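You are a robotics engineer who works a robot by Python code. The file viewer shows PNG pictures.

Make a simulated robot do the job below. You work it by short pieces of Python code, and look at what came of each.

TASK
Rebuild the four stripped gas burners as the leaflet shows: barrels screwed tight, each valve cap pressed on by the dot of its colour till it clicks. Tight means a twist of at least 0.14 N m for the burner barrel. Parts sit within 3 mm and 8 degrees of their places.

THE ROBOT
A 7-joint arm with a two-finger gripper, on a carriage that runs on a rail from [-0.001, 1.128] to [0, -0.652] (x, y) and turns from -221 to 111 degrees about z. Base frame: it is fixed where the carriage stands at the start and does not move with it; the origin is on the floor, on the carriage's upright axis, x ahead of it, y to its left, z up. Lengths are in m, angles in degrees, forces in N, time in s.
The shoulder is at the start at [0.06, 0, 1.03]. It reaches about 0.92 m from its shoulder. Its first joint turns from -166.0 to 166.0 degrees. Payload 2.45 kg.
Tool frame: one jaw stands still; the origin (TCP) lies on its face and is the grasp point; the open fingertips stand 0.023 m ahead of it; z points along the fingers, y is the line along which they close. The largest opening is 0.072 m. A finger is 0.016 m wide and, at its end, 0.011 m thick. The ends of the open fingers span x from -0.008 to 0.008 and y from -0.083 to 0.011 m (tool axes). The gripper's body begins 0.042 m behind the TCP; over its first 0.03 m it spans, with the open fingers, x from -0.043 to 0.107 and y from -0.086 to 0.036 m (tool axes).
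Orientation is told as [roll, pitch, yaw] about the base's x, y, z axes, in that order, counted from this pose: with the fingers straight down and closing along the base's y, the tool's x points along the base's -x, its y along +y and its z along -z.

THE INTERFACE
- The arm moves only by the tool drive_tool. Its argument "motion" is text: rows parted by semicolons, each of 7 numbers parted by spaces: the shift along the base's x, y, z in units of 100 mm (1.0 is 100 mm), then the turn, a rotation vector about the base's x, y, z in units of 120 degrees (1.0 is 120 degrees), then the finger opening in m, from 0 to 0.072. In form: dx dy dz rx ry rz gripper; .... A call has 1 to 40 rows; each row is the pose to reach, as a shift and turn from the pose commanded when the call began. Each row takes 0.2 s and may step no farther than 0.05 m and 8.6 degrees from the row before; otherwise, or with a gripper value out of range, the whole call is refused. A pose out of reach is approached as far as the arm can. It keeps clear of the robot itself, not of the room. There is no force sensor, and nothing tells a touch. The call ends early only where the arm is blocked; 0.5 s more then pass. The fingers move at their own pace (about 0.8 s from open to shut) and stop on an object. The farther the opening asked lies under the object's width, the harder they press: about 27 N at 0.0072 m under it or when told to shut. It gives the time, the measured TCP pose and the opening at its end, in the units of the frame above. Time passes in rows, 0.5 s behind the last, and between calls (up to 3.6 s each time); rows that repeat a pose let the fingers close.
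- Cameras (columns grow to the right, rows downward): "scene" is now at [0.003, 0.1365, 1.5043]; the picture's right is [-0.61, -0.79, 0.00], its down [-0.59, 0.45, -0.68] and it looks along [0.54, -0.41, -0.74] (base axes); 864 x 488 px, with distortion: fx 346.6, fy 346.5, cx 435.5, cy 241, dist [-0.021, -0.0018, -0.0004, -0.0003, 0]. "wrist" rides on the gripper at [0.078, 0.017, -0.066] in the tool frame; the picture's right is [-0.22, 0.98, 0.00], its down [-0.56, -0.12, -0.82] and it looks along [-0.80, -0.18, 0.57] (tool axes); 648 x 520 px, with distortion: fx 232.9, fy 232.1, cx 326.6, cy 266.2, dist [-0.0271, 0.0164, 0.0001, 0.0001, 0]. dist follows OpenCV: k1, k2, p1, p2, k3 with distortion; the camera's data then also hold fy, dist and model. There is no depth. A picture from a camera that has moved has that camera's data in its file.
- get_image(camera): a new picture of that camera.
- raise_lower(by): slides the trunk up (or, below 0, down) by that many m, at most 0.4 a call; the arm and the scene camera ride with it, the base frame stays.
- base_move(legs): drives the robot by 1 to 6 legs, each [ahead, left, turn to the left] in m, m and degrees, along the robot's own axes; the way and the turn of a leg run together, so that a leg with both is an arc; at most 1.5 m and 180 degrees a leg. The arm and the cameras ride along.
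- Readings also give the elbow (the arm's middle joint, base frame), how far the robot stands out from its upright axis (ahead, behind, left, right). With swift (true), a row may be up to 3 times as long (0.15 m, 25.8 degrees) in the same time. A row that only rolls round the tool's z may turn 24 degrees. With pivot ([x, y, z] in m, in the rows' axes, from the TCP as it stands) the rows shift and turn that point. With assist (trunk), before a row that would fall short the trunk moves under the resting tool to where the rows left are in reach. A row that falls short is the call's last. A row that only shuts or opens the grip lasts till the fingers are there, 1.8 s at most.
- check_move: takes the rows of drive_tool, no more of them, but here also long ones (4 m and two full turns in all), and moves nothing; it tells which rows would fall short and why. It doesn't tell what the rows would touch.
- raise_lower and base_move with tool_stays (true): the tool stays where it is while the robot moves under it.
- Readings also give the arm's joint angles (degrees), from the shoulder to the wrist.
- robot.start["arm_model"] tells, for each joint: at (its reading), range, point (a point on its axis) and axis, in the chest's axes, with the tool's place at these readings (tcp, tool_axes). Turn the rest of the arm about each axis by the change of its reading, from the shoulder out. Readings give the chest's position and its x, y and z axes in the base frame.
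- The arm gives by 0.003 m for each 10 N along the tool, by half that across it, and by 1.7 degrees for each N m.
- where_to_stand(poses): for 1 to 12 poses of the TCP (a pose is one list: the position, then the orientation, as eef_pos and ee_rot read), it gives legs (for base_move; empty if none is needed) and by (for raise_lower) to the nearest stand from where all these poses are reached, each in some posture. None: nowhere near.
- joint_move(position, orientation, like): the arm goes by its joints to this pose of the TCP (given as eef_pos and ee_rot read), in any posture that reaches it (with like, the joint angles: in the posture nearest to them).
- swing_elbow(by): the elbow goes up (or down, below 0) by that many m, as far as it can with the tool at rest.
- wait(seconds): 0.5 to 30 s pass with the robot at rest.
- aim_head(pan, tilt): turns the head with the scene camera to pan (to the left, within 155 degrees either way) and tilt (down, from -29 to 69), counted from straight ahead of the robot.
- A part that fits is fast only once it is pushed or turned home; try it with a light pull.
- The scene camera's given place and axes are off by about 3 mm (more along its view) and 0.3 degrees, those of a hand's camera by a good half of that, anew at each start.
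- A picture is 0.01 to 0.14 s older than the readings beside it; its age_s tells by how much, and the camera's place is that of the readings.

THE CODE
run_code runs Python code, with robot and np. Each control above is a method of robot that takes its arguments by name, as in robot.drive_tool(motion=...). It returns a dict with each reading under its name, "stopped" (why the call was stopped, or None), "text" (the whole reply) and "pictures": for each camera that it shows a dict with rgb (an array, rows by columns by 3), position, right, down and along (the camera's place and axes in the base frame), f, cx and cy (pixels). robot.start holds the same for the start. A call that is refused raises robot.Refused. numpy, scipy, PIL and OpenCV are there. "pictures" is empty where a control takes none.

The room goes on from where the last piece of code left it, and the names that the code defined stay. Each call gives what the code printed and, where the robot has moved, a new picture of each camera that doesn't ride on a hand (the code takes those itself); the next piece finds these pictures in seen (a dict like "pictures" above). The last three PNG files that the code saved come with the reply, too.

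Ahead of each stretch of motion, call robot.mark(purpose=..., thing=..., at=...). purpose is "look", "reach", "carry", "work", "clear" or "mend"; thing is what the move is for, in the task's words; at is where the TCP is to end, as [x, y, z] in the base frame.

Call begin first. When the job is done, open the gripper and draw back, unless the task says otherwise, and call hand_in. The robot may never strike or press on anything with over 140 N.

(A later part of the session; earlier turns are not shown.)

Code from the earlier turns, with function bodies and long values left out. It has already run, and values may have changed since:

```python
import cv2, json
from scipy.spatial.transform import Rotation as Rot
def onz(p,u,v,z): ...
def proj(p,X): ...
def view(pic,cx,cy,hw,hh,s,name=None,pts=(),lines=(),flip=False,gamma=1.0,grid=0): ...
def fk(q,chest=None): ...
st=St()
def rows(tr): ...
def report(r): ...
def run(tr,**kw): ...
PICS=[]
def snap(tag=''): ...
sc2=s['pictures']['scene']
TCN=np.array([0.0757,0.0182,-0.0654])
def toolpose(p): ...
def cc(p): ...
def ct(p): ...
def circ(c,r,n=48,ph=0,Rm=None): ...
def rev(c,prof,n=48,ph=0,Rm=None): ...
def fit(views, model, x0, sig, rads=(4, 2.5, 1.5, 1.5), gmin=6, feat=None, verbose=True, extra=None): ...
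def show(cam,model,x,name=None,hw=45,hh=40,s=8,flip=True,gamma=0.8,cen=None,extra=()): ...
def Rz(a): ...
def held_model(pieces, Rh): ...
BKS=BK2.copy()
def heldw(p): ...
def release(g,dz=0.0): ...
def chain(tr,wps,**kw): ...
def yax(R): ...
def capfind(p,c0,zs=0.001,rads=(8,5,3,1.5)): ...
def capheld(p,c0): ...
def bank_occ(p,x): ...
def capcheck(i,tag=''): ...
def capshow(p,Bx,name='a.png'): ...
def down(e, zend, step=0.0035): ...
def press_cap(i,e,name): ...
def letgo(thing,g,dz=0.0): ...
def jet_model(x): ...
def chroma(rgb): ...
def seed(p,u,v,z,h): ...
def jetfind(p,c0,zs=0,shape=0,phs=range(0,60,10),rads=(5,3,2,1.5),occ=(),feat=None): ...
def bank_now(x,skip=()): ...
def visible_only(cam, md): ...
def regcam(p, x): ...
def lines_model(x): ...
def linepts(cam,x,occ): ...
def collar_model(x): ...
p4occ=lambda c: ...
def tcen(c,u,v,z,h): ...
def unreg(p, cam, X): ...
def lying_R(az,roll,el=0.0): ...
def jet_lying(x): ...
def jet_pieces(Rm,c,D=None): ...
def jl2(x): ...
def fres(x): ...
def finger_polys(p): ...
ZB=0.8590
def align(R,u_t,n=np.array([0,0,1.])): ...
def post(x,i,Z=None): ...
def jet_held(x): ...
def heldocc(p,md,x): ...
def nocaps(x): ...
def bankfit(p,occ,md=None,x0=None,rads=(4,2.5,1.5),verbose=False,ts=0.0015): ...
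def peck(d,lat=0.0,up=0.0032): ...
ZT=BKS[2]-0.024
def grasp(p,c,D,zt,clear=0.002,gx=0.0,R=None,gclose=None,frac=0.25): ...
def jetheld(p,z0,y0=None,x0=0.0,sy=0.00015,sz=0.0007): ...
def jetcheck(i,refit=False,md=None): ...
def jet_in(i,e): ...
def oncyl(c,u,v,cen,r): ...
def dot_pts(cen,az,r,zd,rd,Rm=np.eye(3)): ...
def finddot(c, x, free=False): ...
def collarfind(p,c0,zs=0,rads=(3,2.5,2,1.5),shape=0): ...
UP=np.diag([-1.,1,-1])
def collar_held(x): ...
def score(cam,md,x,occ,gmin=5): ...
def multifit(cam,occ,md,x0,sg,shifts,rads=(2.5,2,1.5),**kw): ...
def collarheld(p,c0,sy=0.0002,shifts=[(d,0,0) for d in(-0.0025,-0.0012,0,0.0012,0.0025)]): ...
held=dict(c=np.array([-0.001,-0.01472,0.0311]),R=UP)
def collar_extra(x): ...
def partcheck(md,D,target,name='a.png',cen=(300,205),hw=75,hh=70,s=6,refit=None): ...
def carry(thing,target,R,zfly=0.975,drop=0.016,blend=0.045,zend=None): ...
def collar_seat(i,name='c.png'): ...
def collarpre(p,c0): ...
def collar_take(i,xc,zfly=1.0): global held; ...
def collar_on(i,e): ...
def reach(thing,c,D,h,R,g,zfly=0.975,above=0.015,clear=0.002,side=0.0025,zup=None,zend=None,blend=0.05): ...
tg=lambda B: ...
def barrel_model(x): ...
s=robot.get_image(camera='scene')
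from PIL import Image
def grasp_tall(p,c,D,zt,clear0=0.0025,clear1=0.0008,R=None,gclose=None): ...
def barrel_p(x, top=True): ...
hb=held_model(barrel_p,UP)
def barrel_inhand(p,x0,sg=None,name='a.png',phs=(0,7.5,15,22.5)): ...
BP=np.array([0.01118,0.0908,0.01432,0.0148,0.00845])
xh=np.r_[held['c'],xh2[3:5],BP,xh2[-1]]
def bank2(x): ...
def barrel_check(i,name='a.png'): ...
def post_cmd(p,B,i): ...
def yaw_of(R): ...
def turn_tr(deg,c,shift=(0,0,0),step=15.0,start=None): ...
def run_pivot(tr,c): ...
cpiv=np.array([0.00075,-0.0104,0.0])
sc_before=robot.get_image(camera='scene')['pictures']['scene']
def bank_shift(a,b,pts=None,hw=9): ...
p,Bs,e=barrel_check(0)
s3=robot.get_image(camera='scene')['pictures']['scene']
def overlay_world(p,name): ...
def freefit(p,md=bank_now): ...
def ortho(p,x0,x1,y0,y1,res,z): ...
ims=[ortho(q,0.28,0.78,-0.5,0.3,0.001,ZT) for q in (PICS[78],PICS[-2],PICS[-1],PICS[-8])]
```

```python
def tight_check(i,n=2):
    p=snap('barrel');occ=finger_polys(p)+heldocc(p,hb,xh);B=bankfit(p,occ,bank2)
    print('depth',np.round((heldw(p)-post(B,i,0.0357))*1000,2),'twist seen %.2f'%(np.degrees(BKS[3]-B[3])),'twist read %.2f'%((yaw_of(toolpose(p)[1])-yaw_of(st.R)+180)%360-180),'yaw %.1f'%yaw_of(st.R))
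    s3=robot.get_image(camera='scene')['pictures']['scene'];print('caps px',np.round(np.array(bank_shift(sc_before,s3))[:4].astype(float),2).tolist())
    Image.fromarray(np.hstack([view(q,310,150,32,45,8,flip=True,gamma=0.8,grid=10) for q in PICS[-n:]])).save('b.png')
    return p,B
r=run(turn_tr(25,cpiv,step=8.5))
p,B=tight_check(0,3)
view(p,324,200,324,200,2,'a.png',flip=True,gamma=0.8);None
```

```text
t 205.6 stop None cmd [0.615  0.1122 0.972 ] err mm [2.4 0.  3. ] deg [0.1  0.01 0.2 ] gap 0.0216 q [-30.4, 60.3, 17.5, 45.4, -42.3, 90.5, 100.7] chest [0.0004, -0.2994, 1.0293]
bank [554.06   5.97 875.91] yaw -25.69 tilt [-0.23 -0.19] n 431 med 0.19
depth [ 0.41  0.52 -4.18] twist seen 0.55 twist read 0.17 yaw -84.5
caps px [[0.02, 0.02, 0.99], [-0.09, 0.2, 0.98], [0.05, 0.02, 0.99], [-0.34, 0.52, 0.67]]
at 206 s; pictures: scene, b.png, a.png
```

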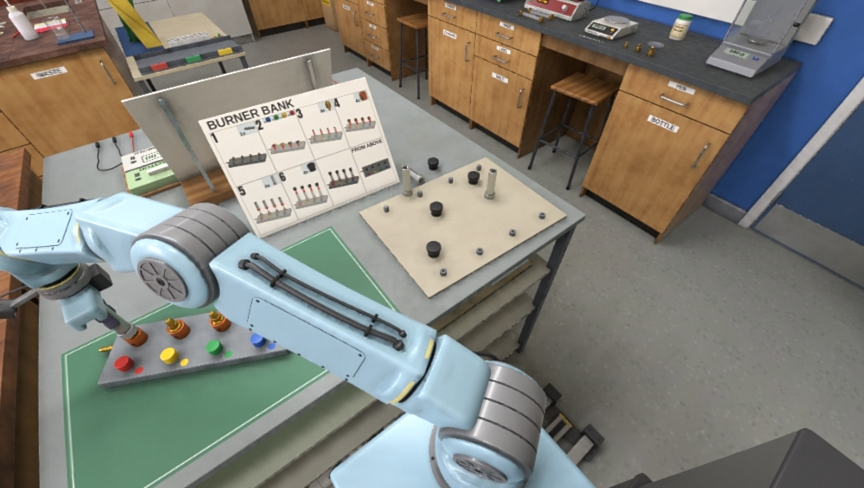

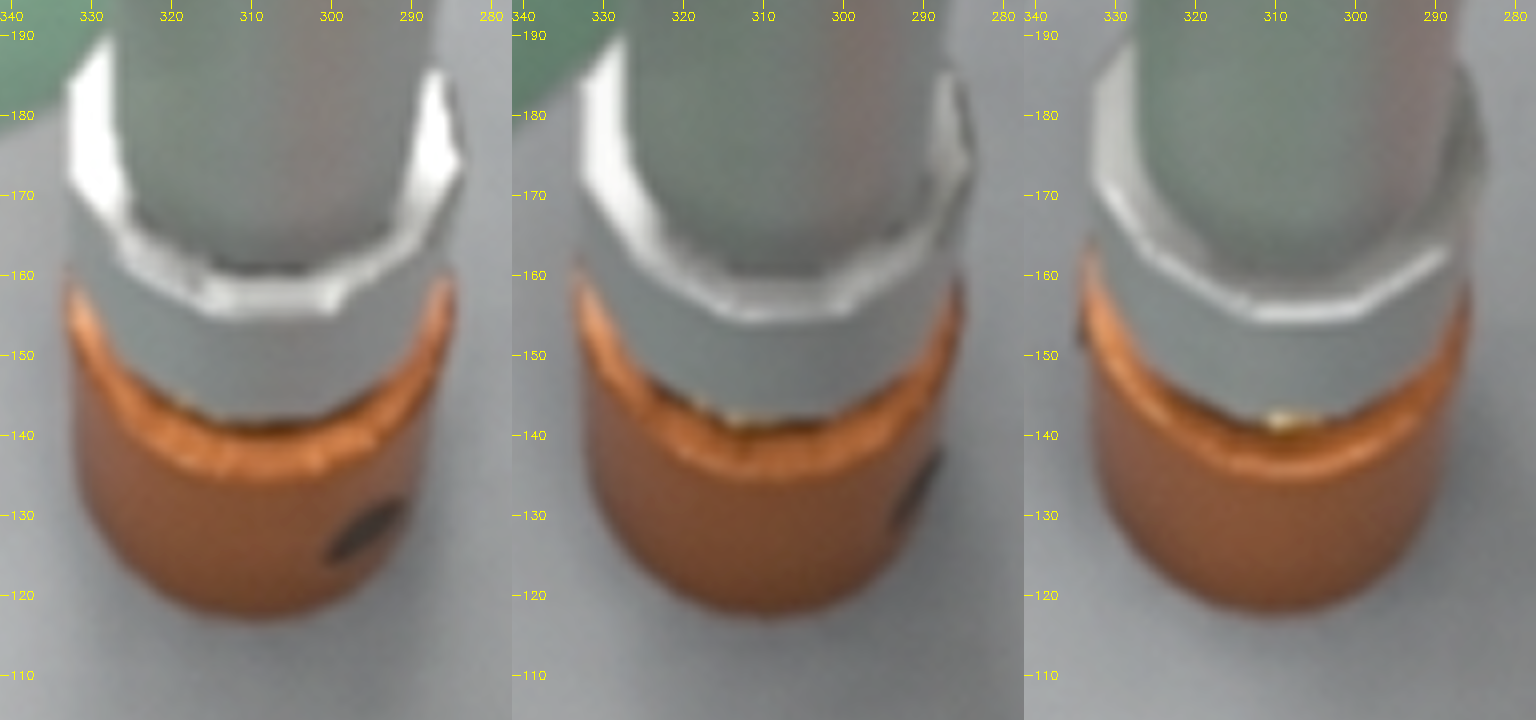

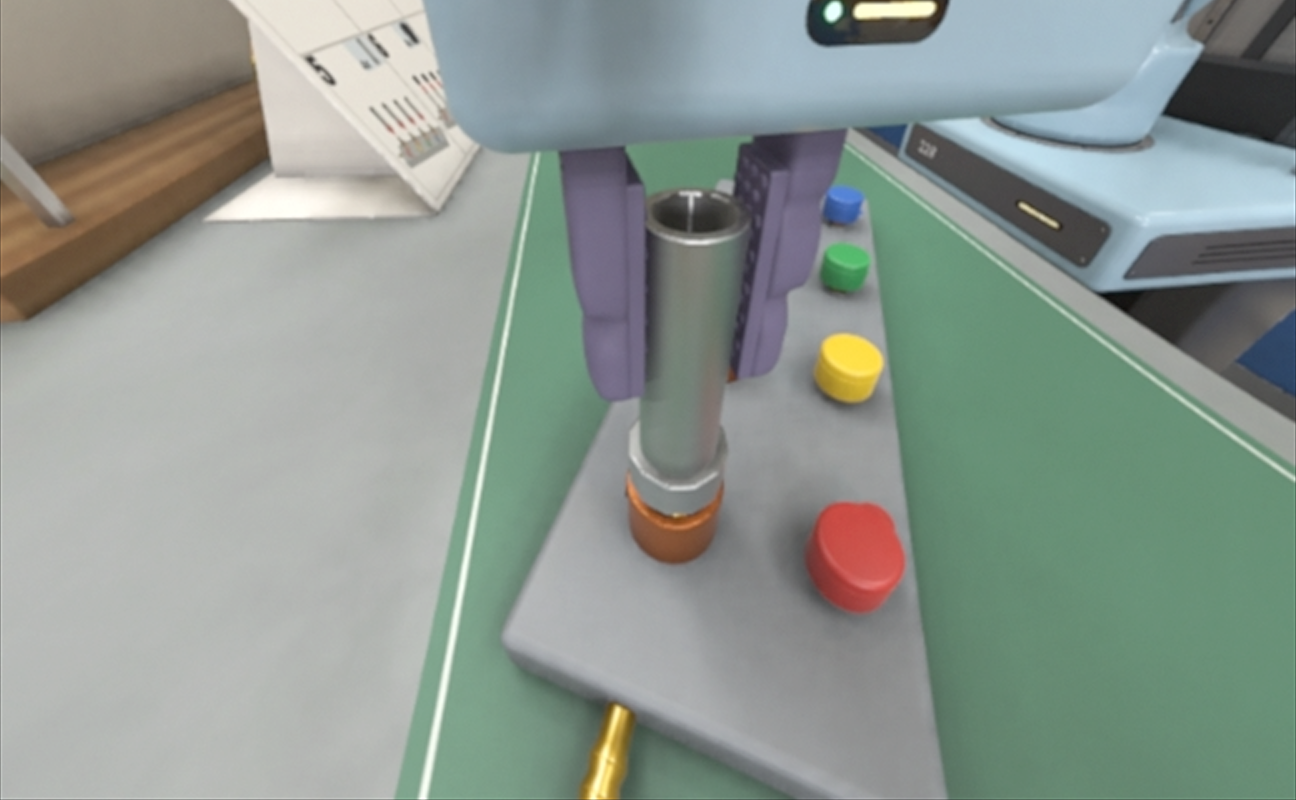

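```python
print(st.r["joints allow a turn about the tool's z of"])
r=run(turn_tr(25,cpiv,step=8.5))
p,B=tight_check(0,3)
print(st.r["joints allow a turn about the tool's z of"])
```

```text
[80.0, -280.0]
t 206.7 stop None cmd [0.6141 0.1077 0.972 ] err mm [ 1.7 -0.6  3.3] deg [ 0.19 -0.07  0.2 ] gap 0.0216 q [-31.5, 59.1, 12.9, 47.3, -37.5, 88.6, 124.7] chest [0.0003, -0.2994, 1.0293]
bank [554.66   7.03 875.55] yaw -25.75 tilt [-0.01 -0.25] n 269 med 0.17
depth [ 0.22  0.48 -5.68] twist seen 0.61 twist read 0.06 yaw -109.5
caps px [[0.16, -0.01, 0.97], [0.0, 0.17, 0.98], [0.09, 0.02, 0.99], [-0.34, 0.55, 0.7]]
[50.0, -300.0]
at 207 s; pictures: scene, b.png
```

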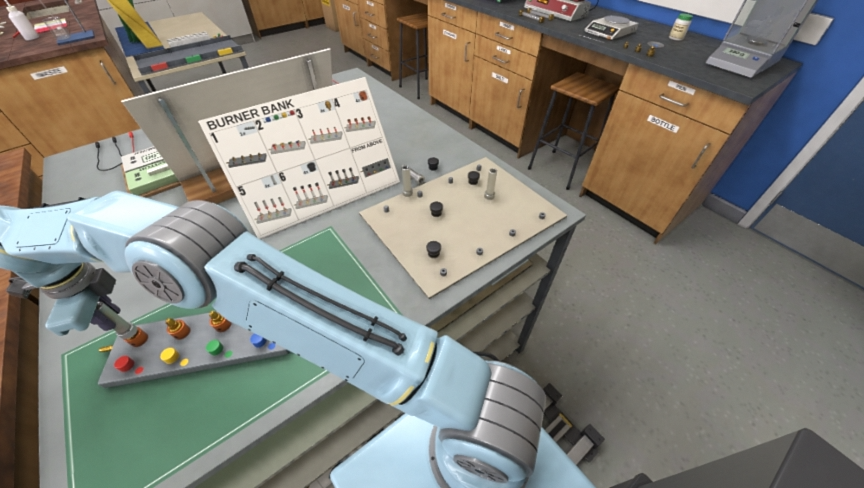

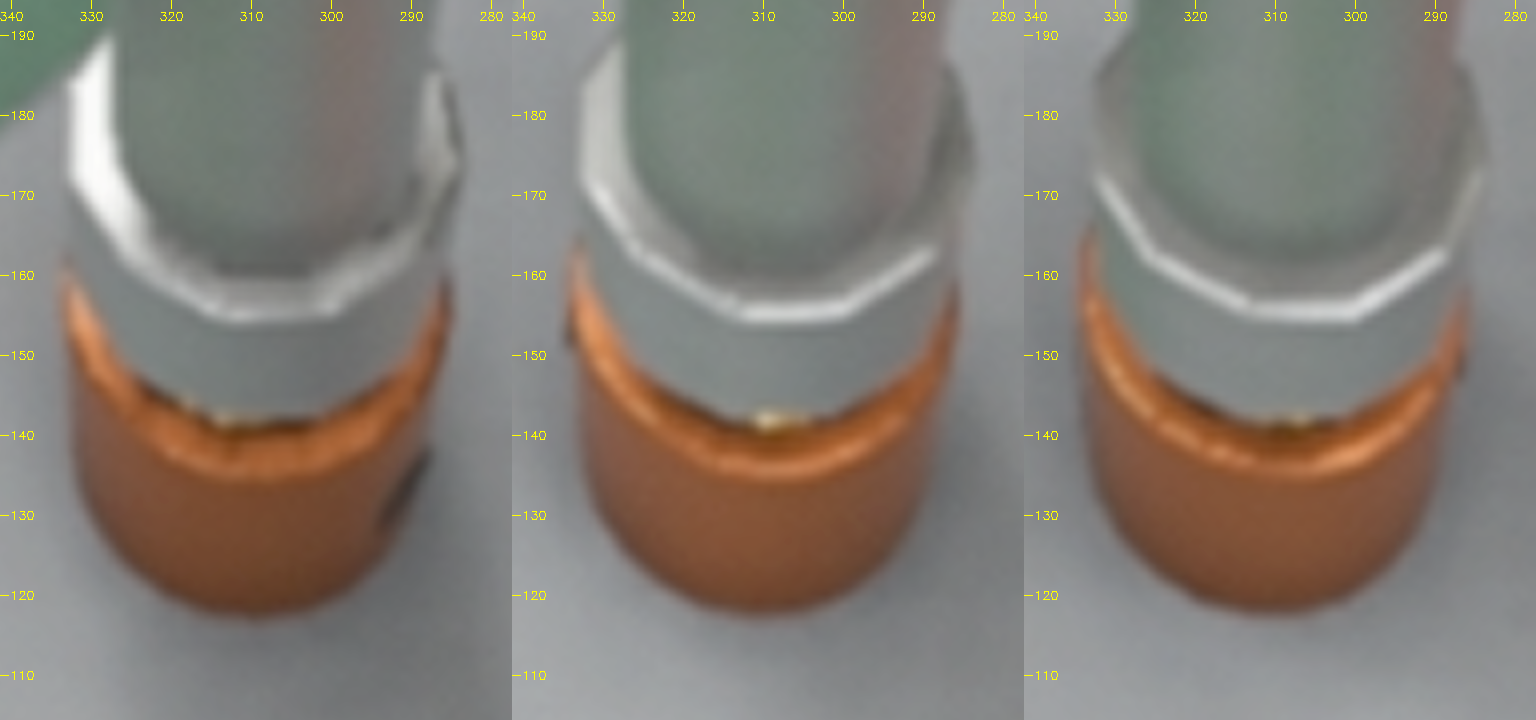

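```python
r=run(turn_tr(41,cpiv,step=8.5))
p,B=tight_check(0,3)
print(st.r["joints allow a turn about the tool's z of"])
view(p,324,200,324,200,2,'a.png',flip=True,gamma=0.8);None
```

```text
t 208.1 stop None cmd [0.6091 0.1025 0.972 ] err mm [1.7 0.5 2.4] deg [ 0.19 -0.12  0.2 ] gap 0.0216 q [-33.3, 57.1, 7.1, 50.9, -31.2, 85.7, 164.6] chest [0.0003, -0.2995, 1.0288]
bank [556.06   5.96 874.86] yaw -25.72 tilt [0.2  0.02] n 653 med 0.19
depth [ 0.43  0.74 -5.04] twist seen 0.57 twist read 0.14 yaw -150.5
caps px [[-0.05, 0.05, 0.99], [-0.22, -0.02, 0.98], [-0.08, -0.13, 0.98], [-0.85, 0.47, 0.71]]
[10.0, -350.0]
at 208 s; pictures: scene, b.png, a.png
```

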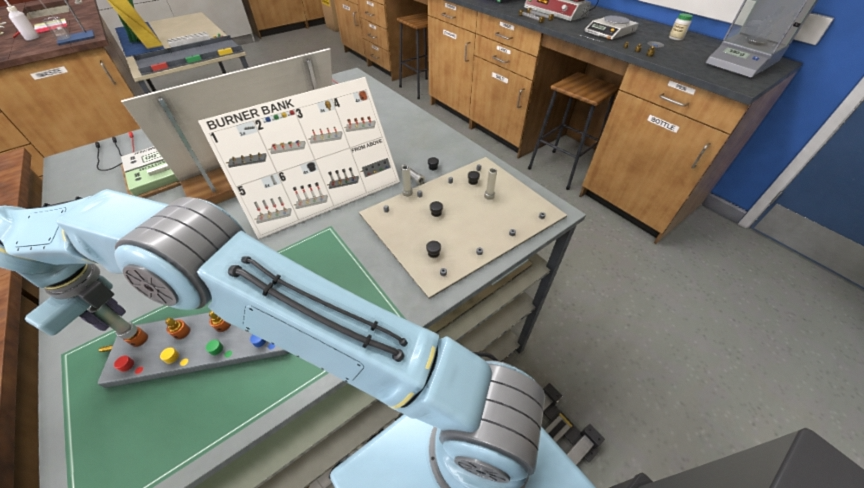

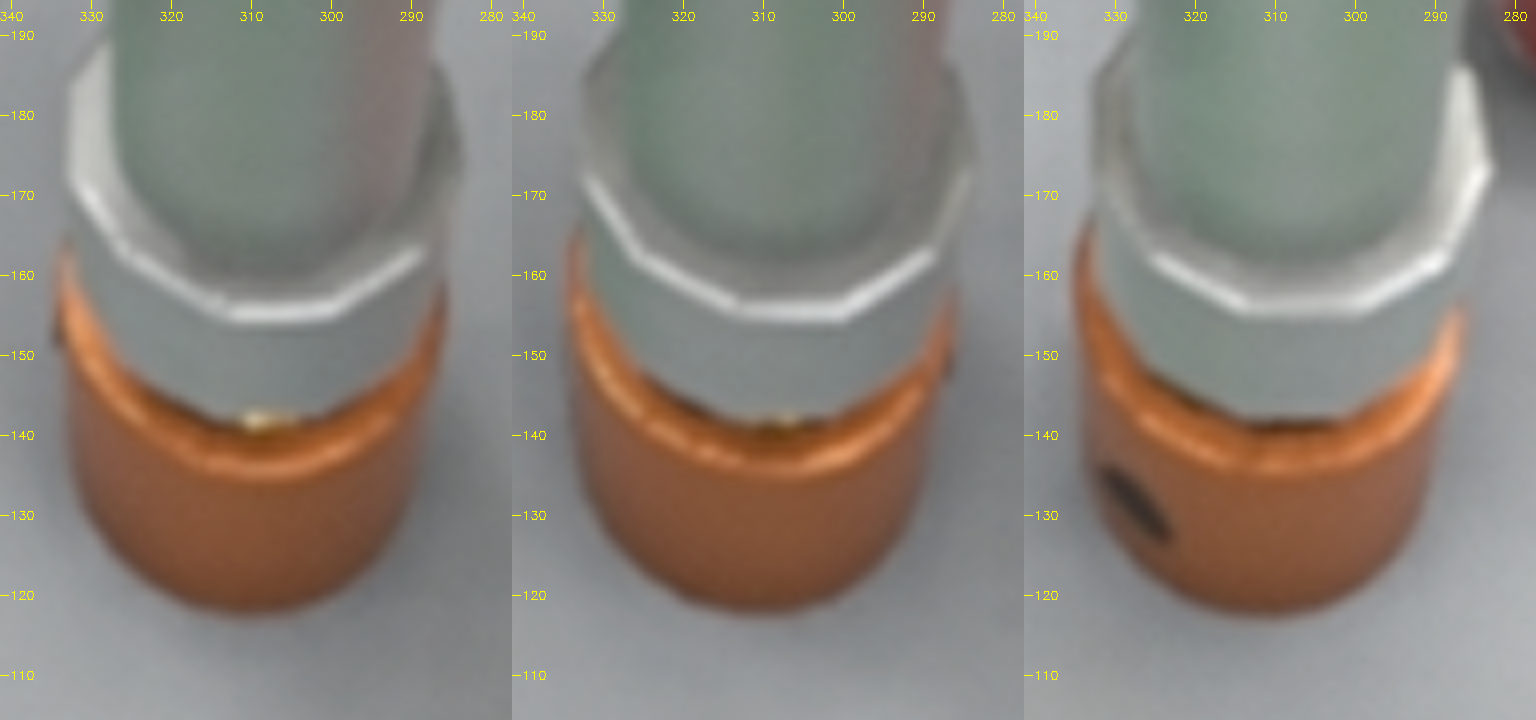

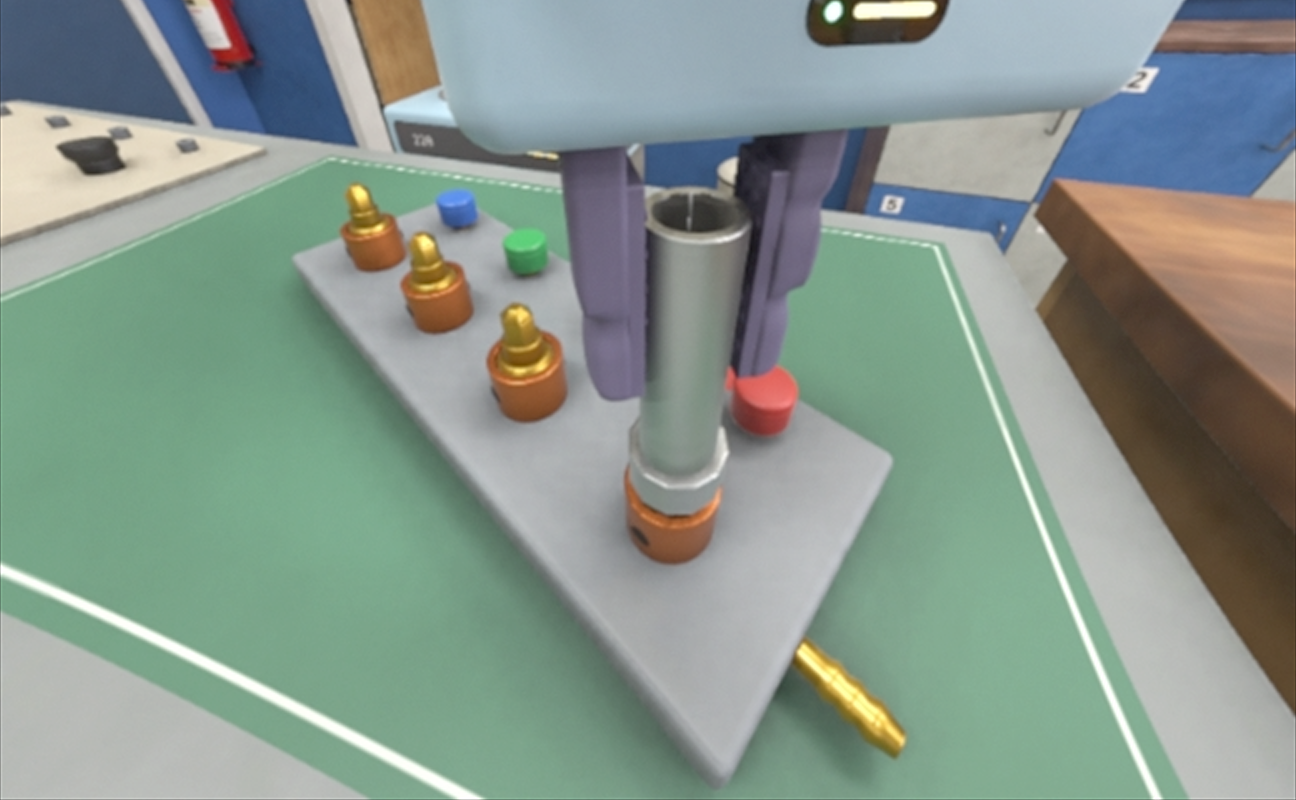

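```python
robot.mark(purpose='work',thing='burner barrel',at=(st.p+[0,0,0.0045]).round(3).tolist())
r=run([(st.p+[0,0,d],st.R,st.g) for d in (0.0024,0.0046)])
p,B=tight_check(0,2)
xh3=barrel_inhand(p,xh,sg=[.001,.0003,.0003,.01,.02,0,0,0,0,0,.1],name=None)
```

```text
t 208.7 stop None cmd [0.6091 0.1025 0.9766] err mm [ 1.7  0.6 -2.2] deg [ 0.19 -0.12  0.1 ] gap 0.0216 q [-33.3, 57.1, 7.0, 50.9, -31.1, 85.9, 164.6] chest [0.0005, -0.299, 1.0296]
bank [556.82   5.56 874.91] yaw -25.29 tilt [0.16 0.05] n 644 med 0.19
depth [ 0.41  0.78 -5.  ] twist seen 0.15 twist read 0.07 yaw -150.5
caps px [[-0.13, 0.09, 0.98], [-0.33, 0.08, 0.95], [-0.13, -0.12, 0.98], [-0.83, 0.49, 0.72]]
in hand [  1.43 -10.14  67.79] tilt [ 0.01 -0.99] shape [11.18 90.8  14.32 14.8   8.45] phase 1.3 sd [0.05 0.04 0.06] [0.04 0.06] score 0.48 med 0.33
at 209 s; pictures: scene, b.png
```

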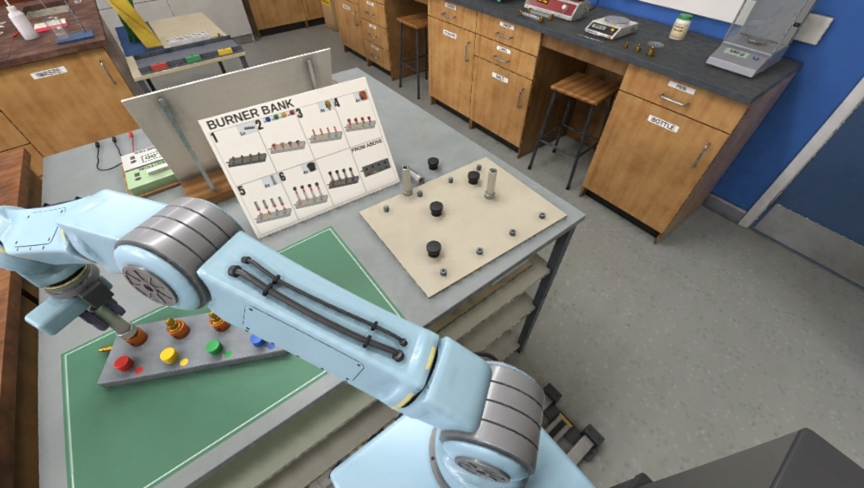

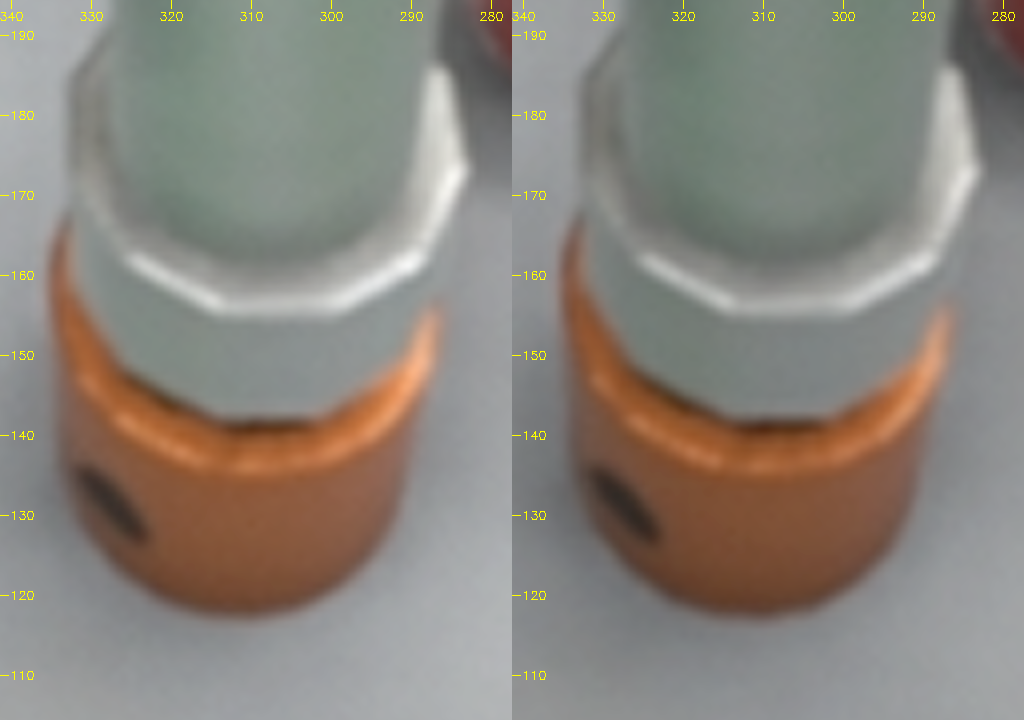

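```python
def regrip_tr(deg,dz=0.0,gopen=0.031,cl=0.0035,gclose=0.012):
    # let go, circle back (anticlockwise) round the barrel with the jaws clear of it, close again
    A=st.p+st.R@cpiv+[0,0,dz];R0=st.R;tr=[]
    if abs(dz)>1e-5: tr.append((A-R0@cpiv,R0,st.g))
    tr.append((A-R0@cpiv,R0,gopen))
    n=int(np.ceil(deg/8.5))+1
    for k in range(1,n+1):
        a=deg*np.clip((k-0.5)/(n-1),0,1);R=Rz(np.radians(a))@R0
        c=cpiv-[0,cl*(1 if k<n-1 else 0.6 if k==n-1 else 0.1),0]
        tr.append((A-R@c,R,gopen))
    tr.append((tr[-1][0],R,gclose));return tr
robot.mark(purpose='work',thing='burner barrel',at=[0.602,0.102,0.974])
tr=regrip_tr(331,dz=-0.0023);print(len(tr))
print(robot.check_move(motion=rows(tr[:22]))['text'])
r=run(tr)
p,B=tight_check(0,2)
xh3=barrel_inhand(p,xh,sg=[.001,.0003,.0015,.01,.02,0,0,0,0,0,.1],name='a.png')
```

```text
43
every row is in reach
t 217.3 stop None cmd [0.6009 0.0985 0.9743] err mm [2.6 0.9 0.7] deg [-0.06 -0.29  0.13] gap 0.0303 q [-18.3, 61.9, 47.5, 54.6, -69.7, 92.8, -139.1] chest [0.0002, -0.2993, 1.03]
t 218.7 stop None cmd [0.6039 0.1012 0.9743] err mm [1.6 0.1 0.7] deg [ 0.  -0.4  0.1] gap 0.0212 q [-18.8, 62.5, 47.7, 53.2, -70.4, 93.6, -152.5] chest [0.0002, -0.2991, 1.03]
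bank [557.04   2.97 874.82] yaw -25.26 tilt [0.09 0.2 ] n 885 med 0.30
depth [ 0.85  0.82 -3.45] twist seen 0.12 twist read 0.16 yaw -179.5
caps px [[0.02, 0.05, 1.0], [-0.12, 0.05, 0.99], [-0.05, -0.0, 1.0], [-0.08, -0.03, 0.99]]
in hand [  1.01 -10.26  69.31] tilt [0.52 1.27] shape [11.18 90.8  14.32 14.8   8.45] phase 1.9 sd [0.05 0.04 0.09] [0.06 0.08] score 0.57 med 0.23
at 219 s; pictures: scene, b.png, a.png
```

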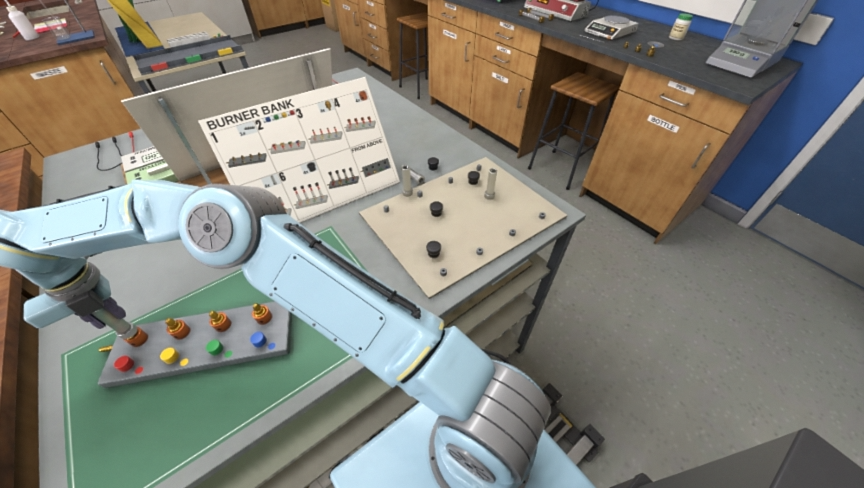

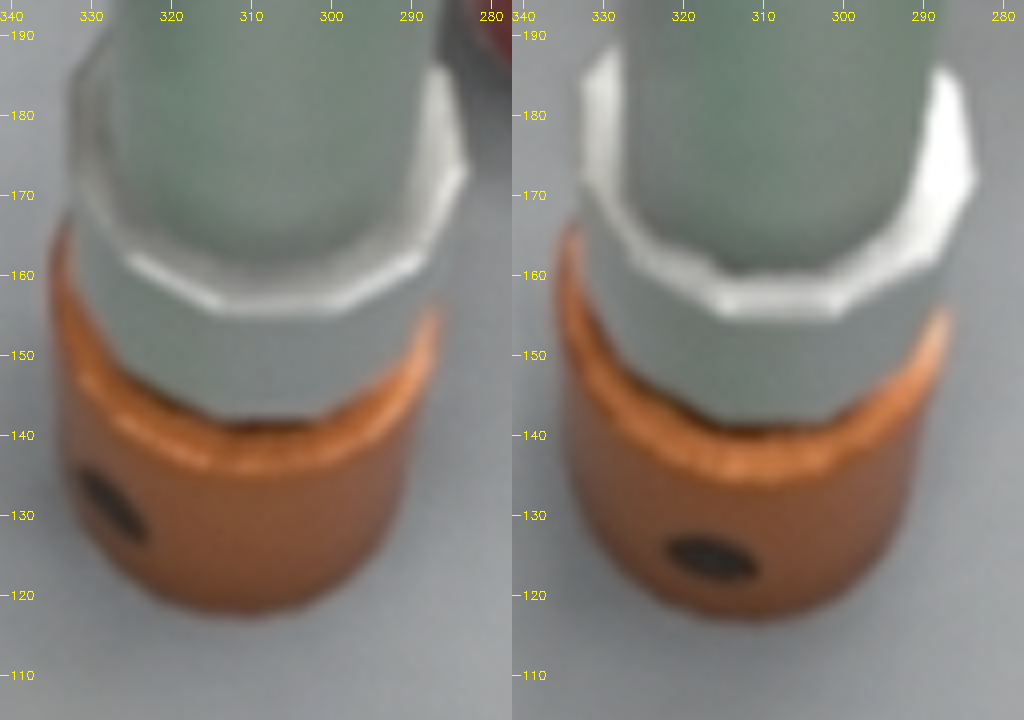

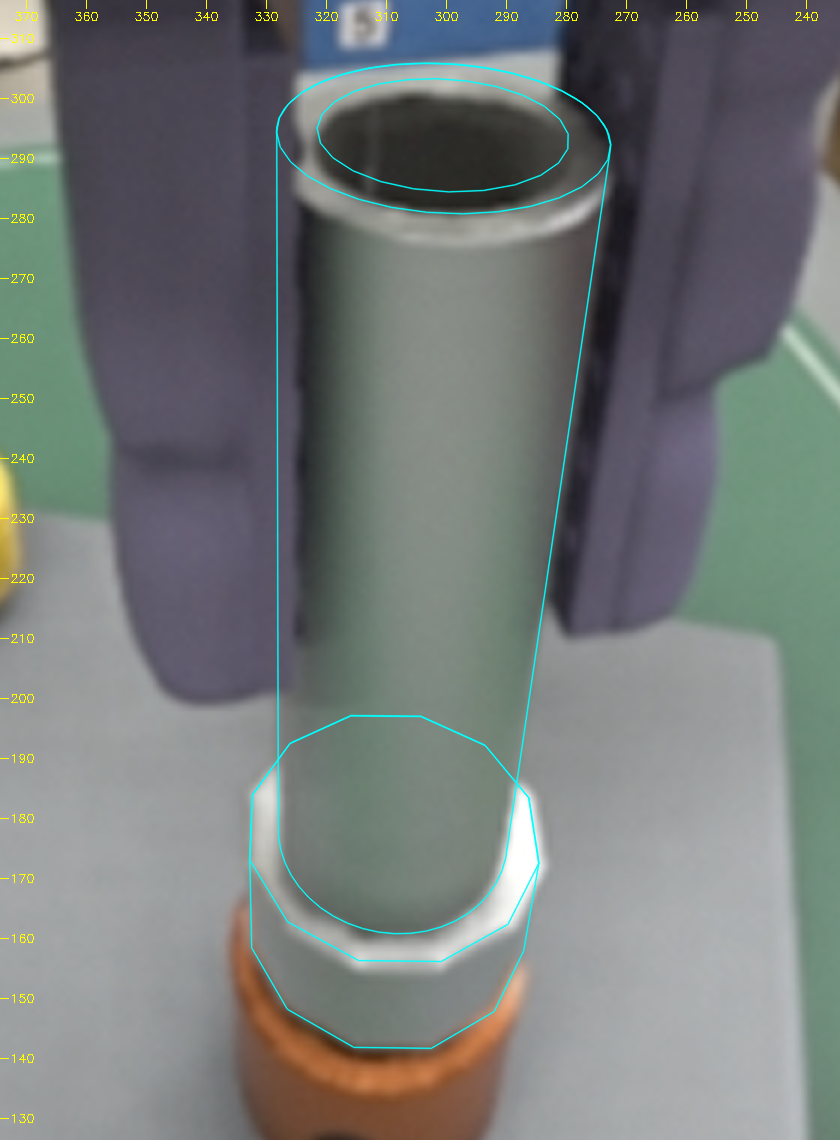

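```python
def nut_phase(p,c0=None):
    c=ct(p);c0=held['c'] if c0 is None else c0
    md=held_model(lambda x:[dict(X=circ([0,0,BP[3]],x[3],12,x[4]),hid=[1]),dict(X=rev([0,0,0],[(BP[0],BP[3]),(BP[0],BP[1])]),skip=True),dict(X=circ([0,0,0],x[3],12,x[4]),hid=[0,1],use=lambda X,n:n[1]<-0.3)],UP)
    out=[]
    for ph in np.radians(np.arange(0,30,5)):
        try: x=fit([(c,[])],md,np.r_[c0,0,0,BP[2],ph],[.0008,.0005,.0003,0,0,.0002,.15],rads=(2,1.5,1.2),gmin=4,verbose=False)
        except Exception: continue
        out.append((score(c,md,x,[],gmin=4),np.degrees(x[-1])%30))
    out.sort();return out[0][1],out[0][0],out[-1][0]
print([np.round(nut_phase(q),2).tolist() for q in PICS[-13:]])
```

```text
[[3.87, 0.31, 0.38], [1.93, 0.39, 0.44], [1.44, 0.32, 0.4], [2.52, 0.34, 0.45], [2.95, 0.29, 0.42], [3.8, 0.34, 0.48], [4.08, 0.34, 0.46], [3.06, 0.45, 0.54], [2.35, 0.43, 0.5], [2.94, 0.51, 0.57], [2.6, 0.44, 0.52], [2.2, 0.43, 0.51], [1.99, 0.37, 0.51]]
at 219 s; pictures: none, as the robot has not moved
```

```python
PITCH=0.0016
def bank_moved():
    s3=robot.get_image(camera='scene')['pictures']['scene'];a=np.array(bank_shift(sc_before,s3))[:4].astype(float)
    good=a[:,2]>0.9
    return (np.linalg.norm(a[good,:2],axis=1).max() if good.any() else 99.),a
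def screw_until(maxdeg,step=22.0,first_dz=0.0,ph0=None):
    ph0=nut_phase(PICS[-1])[0] if ph0 is None else ph0;done=0
    while done<maxdeg-1:
        d=min(step,maxdeg-done)
        import io,contextlib
        with contextlib.redirect_stdout(io.StringIO()): r=run(turn_tr(d,cpiv,shift=(0,0,-PITCH*d/360+(first_dz if done==0 else 0)),step=8.5))
        done+=d;p=snap('screw');ph=nut_phase(p)[0];dph=(ph-ph0+15)%30-15
        tw=(r['ee_rot'][2]-yaw_of(st.R)+180)%360-180;bm,a=bank_moved()
        print('turned %.0f slip %.1f twist %.2f bank px %.2f z %.1f err %s j7 %.0f gap %.1f'%(done,dph,tw,bm,r['eef_pos'][2]*1000,np.round((np.array(r['eef_pos'])-st.p)*1000,1),r['joint angles'][6],r['finger_gap']*1000),r['stopped'])
        if abs(dph)>4 or tw>0.5 or bm>1.0 or r['stopped']: print(a.round(2).tolist());break
    return done
robot.mark(purpose='work',thing='burner barrel',at=[0.609,0.102,0.972])
n2=screw_until(330,first_dz=-0.0007,ph0=2.5)
Image.fromarray(np.hstack([view(q,310,150,32,45,8,flip=True,gamma=0.8,grid=10) for q in PICS[-3:]])).save('b.png')
```

```text
turned 22 slip 0.5 twist 0.20 bank px 0.15 z 973.9 err [0.3 0.5 0.4] j7 -130 gap 20.5 None
turned 44 slip 0.5 twist -0.00 bank px 0.40 z 975.3 err [1.1 0.6 1.9] j7 -108 gap 20.5 None
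turned 66 slip 0.3 twist -0.10 bank px 0.59 z 975.1 err [0.6 1.3 1.8] j7 -86 gap 21.3 None
turned 88 slip -1.3 twist -0.20 bank px 0.24 z 974.3 err [0.3 0.2 1.1] j7 -64 gap 21.3 None
turned 110 slip -1.6 twist 0.10 bank px 0.25 z 974.9 err [1.6 0.7 1.8] j7 -44 gap 20.9 None
turned 132 slip -1.3 twist -0.00 bank px 0.21 z 974.8 err [-0.1  0.9  1.8] j7 -24 gap 20.9 None
turned 154 slip -1.2 twist -0.10 bank px 0.57 z 974.6 err [0.3 1.8 1.7] j7 -3 gap 20.9 None
turned 176 slip -0.7 twist -0.10 bank px 0.61 z 975.0 err [0.3 1.9 2.2] j7 17 gap 20.9 None
turned 198 slip 0.0 twist 0.20 bank px 0.64 z 973.8 err [2.6 0.3 1.1] j7 37 gap 20.9 None
turned 220 slip 0.0 twist -0.30 bank px 0.46 z 974.1 err [0.6 1.5 1.5] j7 58 gap 20.9 None
turned 242 slip -1.1 twist -0.10 bank px 0.39 z 975.1 err [1.3 1.5 2.6] j7 79 gap 20.9 None
turned 264 slip -0.4 twist -0.10 bank px 0.26 z 973.4 err [0.4 0.1 1. ] j7 100 gap 20.9 None
turned 286 slip -0.5 twist -0.00 bank px 0.25 z 974.3 err [2.  1.2 2. ] j7 121 gap 20.9 None
turned 308 slip -1.3 twist 0.10 bank px 0.42 z 973.2 err [2.4 0.4 1. ] j7 143 gap 20.9 None
turned 330 slip -0.7 twist 0.10 bank px 0.36 z 974.1 err [1.3 0.2 2. ] j7 164 gap 20.9 None
at 233 s; pictures: scene, b.png
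```

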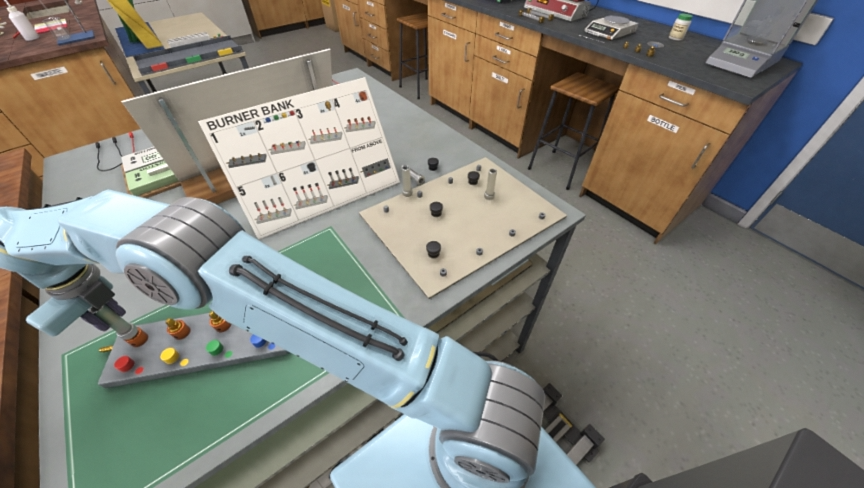

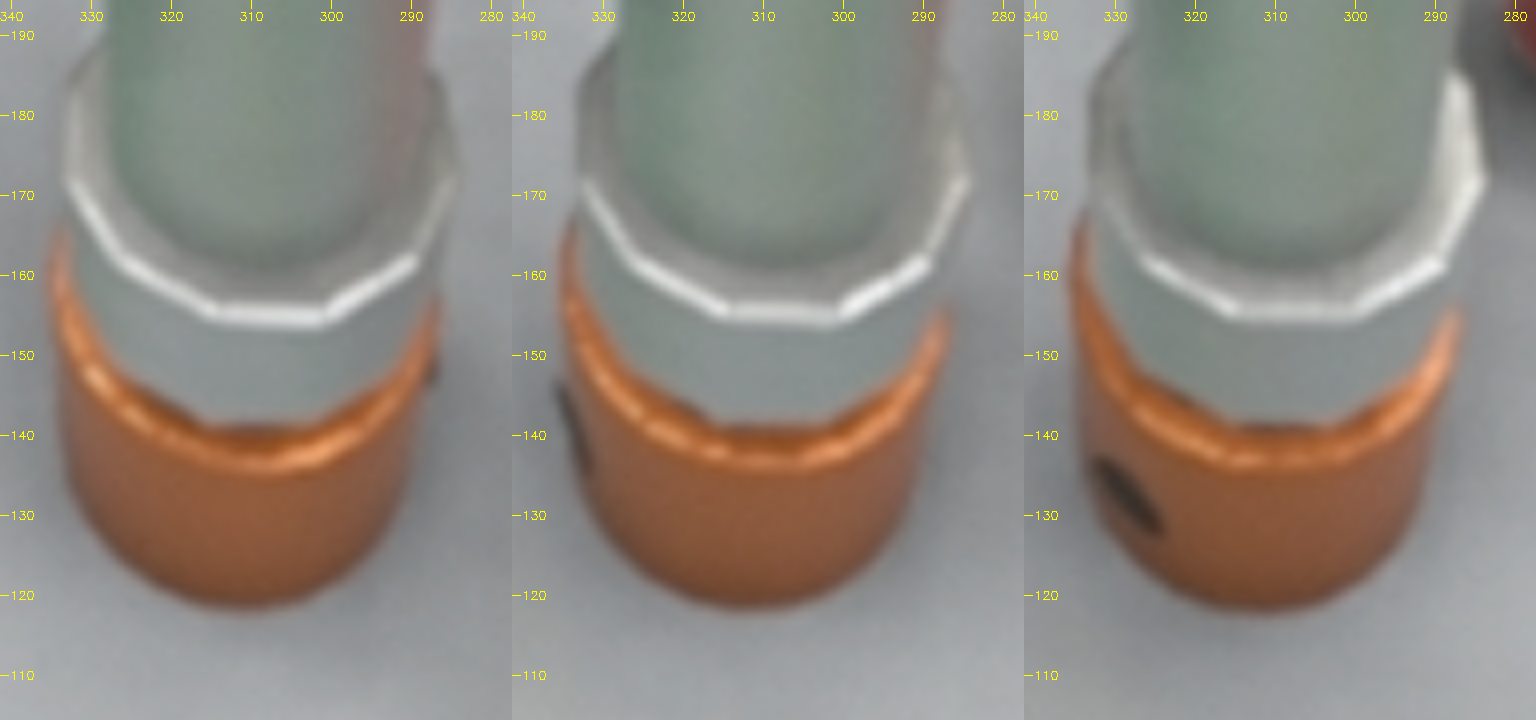

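```python
def barrel_z(p,x0=None,verbose=True,name=None):
    c=ct(p);occ=finger_polys(p);best=[]
    for dz in (-0.003,-0.0015,0,0.0015,0.003):
        xx=(xh if x0 is None else x0).copy();xx[2]+=dz;xx[3:5]=0;xx[-1]=np.radians(nut_phase.last) if hasattr(nut_phase,'last') else xx[-1]
        try: x=fit([(c,occ)],hb,xx,[.001,.0003,.001,.002,.002,0,0,0,0,0,.05],rads=(2,1.5,1.2),gmin=4,verbose=False)
        except Exception: continue
        best.append((score(c,hb,x,occ),x))
    sc_,x=min(best,key=lambda t:t[0])
    if verbose: print('  in hand',np.round(x[:3]*1000,2),np.round(np.degrees(x[3:5]),2),'score %.2f'%sc_)
    if name: show(c,hb,x,name,hw=70,hh=95,s=6,cen=(305,222))
    return x
def gap_left(p,i,name=None):
    x=barrel_z(p,name=name);B=bankfit(p,finger_polys(p)+heldocc(p,hb,x),bank2);pt,Rt=toolpose(p)
    e=pt+Rt@x[:3]-post(B,i,0.0);print('  nut bottom over bank',np.round(e*1000,2));return e
idx=[k for k,q in enumerate(PICS) if k>=104];print([(k,round(yaw_of(PICS[k]['cmd'][1]))) for k in idx])
for k in idx:
    y=yaw_of(PICS[k]['cmd'][1])
    if k>108 and (abs(y+150)<3 or abs(y+41)<3 or abs(abs(y)-178)<5): print(k,round(y));gap_left(PICS[k],0)
gap_left(PICS[-1],0,'a.png')
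view(seen['scene'],130,335,30,22,16,'b.png');None
```

```text
[(104, 75), (105, 75), (106, 175), (107, 175), (108, 175), (109, 175), (110, 85), (111, -42), (112, -42), (113, -60), (114, -84), (115, -110), (116, -150), (117, -150), (118, -179), (119, 159), (120, 137), (121, 115), (122, 93), (123, 71), (124, 49), (125, 27), (126, 5), (127, -17), (128, -39), (129, -61), (130, -83), (131, -105), (132, -127), (133, -149)]
109 175
  in hand [  1.09 -10.51  68.68] [0.03 0.01] score 0.47
bank [558.75   4.65 874.68] yaw -25.26 tilt [0.15 0.29] n 926 med 0.30
  nut bottom over bank [ 0.73  0.4  32.53]
111 -42
  in hand [  0.99 -10.4   68.67] [0.09 0.01] score 0.45
bank [553.26   5.25 875.57] yaw -26.23 tilt [-0.16 -0.04] n 1239 med 0.20
  nut bottom over bank [ 0.    0.14 31.08]
112 -42
  in hand [  1.02 -10.34  68.64] [ 0.12 -0.02] score 0.45
bank [553.25   5.24 875.55] yaw -26.23 tilt [-0.17 -0.04] n 1237 med 0.21
  nut bottom over bank [ 0.04  0.22 31.16]
116 -150
  in hand [  1.19 -10.36  68.41] [ 0.03 -0.15] score 0.51
bank [556.05   5.96 874.85] yaw -25.72 tilt [0.19 0.01] n 655 med 0.19
  nut bottom over bank [ 0.62  0.51 30.67]
117 -150
  in hand [  1.23 -10.37  68.39] [ 0.02 -0.14] score 0.52
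bank [556.83   5.57 874.92] yaw -25.29 tilt [0.17 0.05] n 645 med 0.20
  nut bottom over bank [ 0.63  0.58 30.68]
118 -179
  in hand [  0.71 -10.37  69.67] [-0.01 -0.05] score 0.48
bank [557.03   2.97 874.82] yaw -25.26 tilt [0.09 0.2 ] n 884 med 0.30
  nut bottom over bank [ 0.6   0.59 30.98]
128 -39
  in hand [  0.73 -10.15  69.58] [ 0.1  -0.12] score 0.45
bank [553.56   5.01 876.99] yaw -25.54 tilt [-0.19 -0.01] n 1266 med 0.21
  nut bottom over bank [ 0.06  0.1  29.56]
133 -149
  in hand [  1.15 -10.05  69.16] [ 0.1  -0.25] score 0.51
bank [555.02   6.02 874.39] yaw -26.26 tilt [0.17 0.06] n 632 med 0.21
  nut bottom over bank [ 0.66  0.61 29.4 ]
  in hand [  1.15 -10.05  69.16] [ 0.1  -0.25] score 0.51
bank [555.02   6.02 874.39] yaw -26.26 tilt [0.17 0.06] n 632 med 0.21
  nut bottom over bank [ 0.66  0.61 29.4 ]
at 233 s; pictures: a.png, b.png
```

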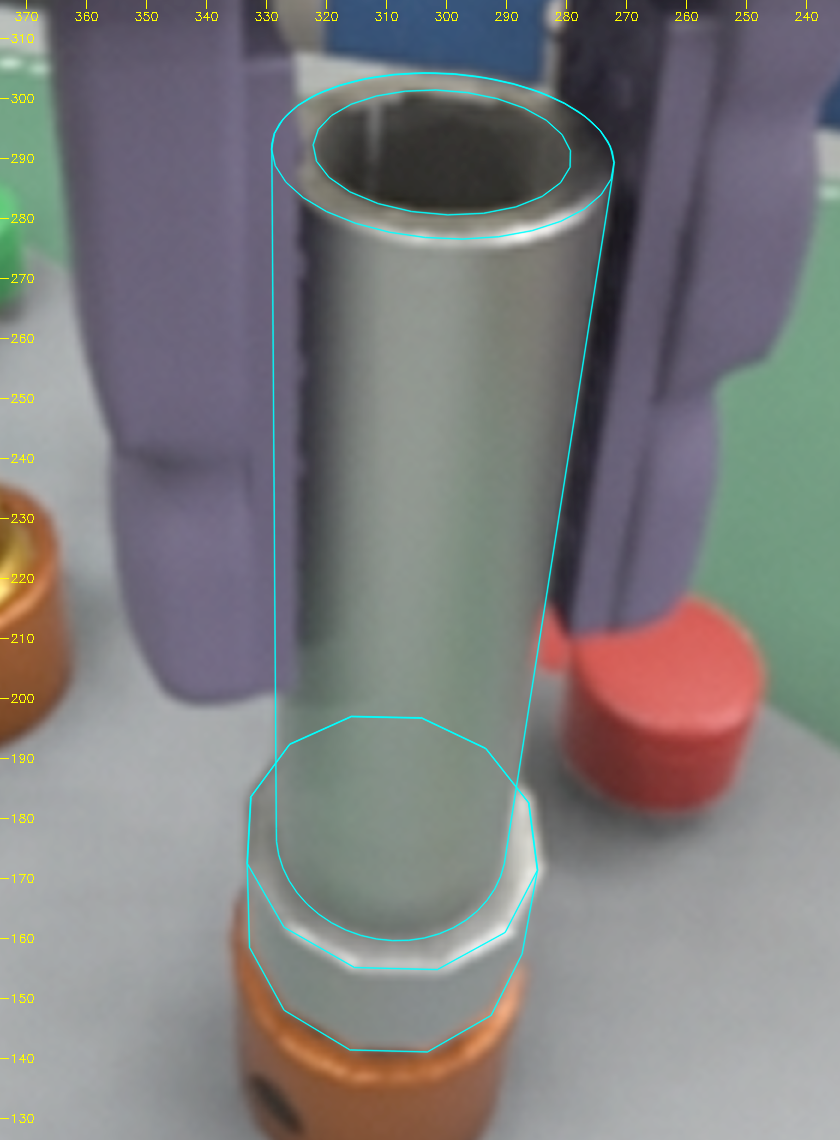

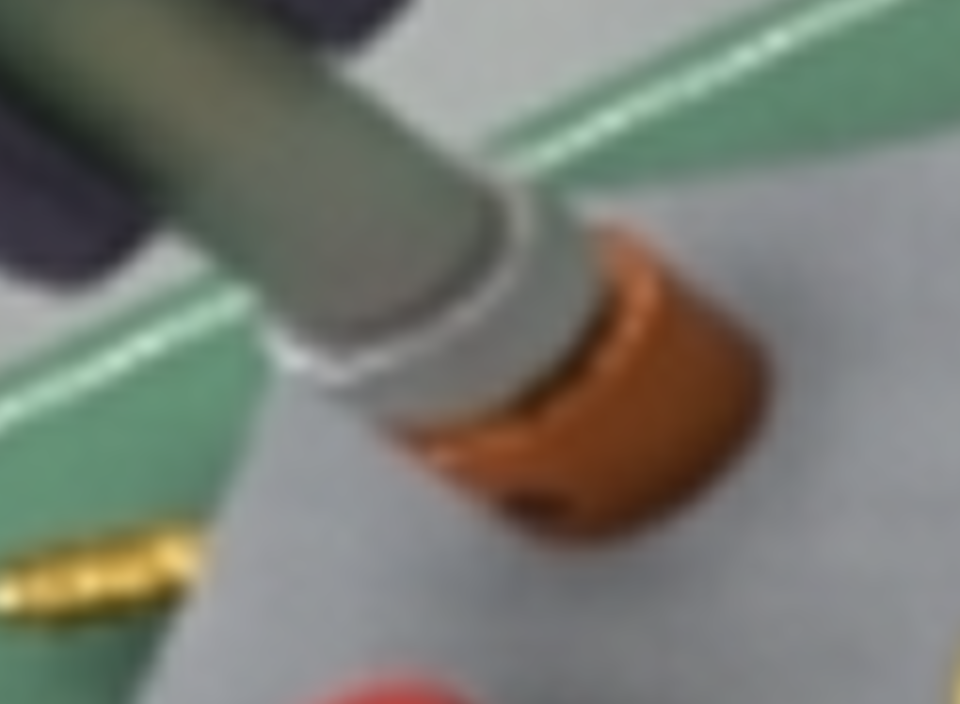

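```python
def run(tr,**kw):
    while tr:
        part,tr=tr[:40],tr[40:]
        r=robot.drive_tool(motion=rows(part),**kw)
        st.p,st.R,st.g=part[-1][0].copy(),part[-1][1],part[-1][2];st.r=r
        st.log.append((st.p.copy(),st.R.copy(),{k:v for k,v in r.items() if k!='pictures'}))
        report(r)
        if r['stopped']: print(r['text']);break
    return r
def back_tr(deg=330.0,dz=0.0,gopen=0.031,cl=0.0035):
    # fingers already open: circle back round the barrel with both jaws clear of it
    A=st.p+st.R@cpiv;R0=st.R;tr=[];n=int(np.ceil(deg/8.55-0.5))+1
    for k in range(1,n+1):
        R=Rz(np.radians(deg*min(1,(k-0.5)/(n-0.5))))@R0
        c=cpiv-[0,cl*(1 if k<n-1 else 0.65 if k==n-1 else 0.1),0]
        tr.append((A+[0,0,dz*min(1,k/3)]-R@c,R,gopen))
    return tr
def regrip(deg=330.0,dz=0.0):
    run([(st.p,st.R,0.031)])
    run(back_tr(deg,dz))
    return run([(st.p,st.R,0.012)])
def regrip(deg=330.0,dz=0.0):
    tr=[(st.p,st.R,0.031)]+back_tr(deg,dz);tr.append((tr[-1][0],tr[-1][1],0.012));print(len(tr));return run(tr)
robot.mark(purpose='work',thing='burner barrel',at=[0.604,0.101,0.972])
r=regrip(315.0,dz=0.0008)
p=snap('regrip');print(nut_phase(p));gap_left(p,0,'a.png')
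```

```text
40
t 242.3 stop None cmd [0.6012 0.1013 0.9729] err mm [1.2 0.8 0.8] deg [0.  0.  0.4] gap 0.0211 q [-18.8, 62.4, 47.5, 53.9, -69.8, 93.0, -137.2] chest [0.0005, -0.2998, 1.0306]
(np.float64(17.24497236465297), 0.2610344827586206, 0.35205696202531644)
  in hand [  0.88 -10.29  68.7 ] [ 0.05 -0.06] score 0.43
bank [557.6    2.88 875.81] yaw -25.18 tilt [-0.01  0.14] n 928 med 0.30
  nut bottom over bank [ 0.67  0.35 30.02]
at 242 s; pictures: scene, a.png
```

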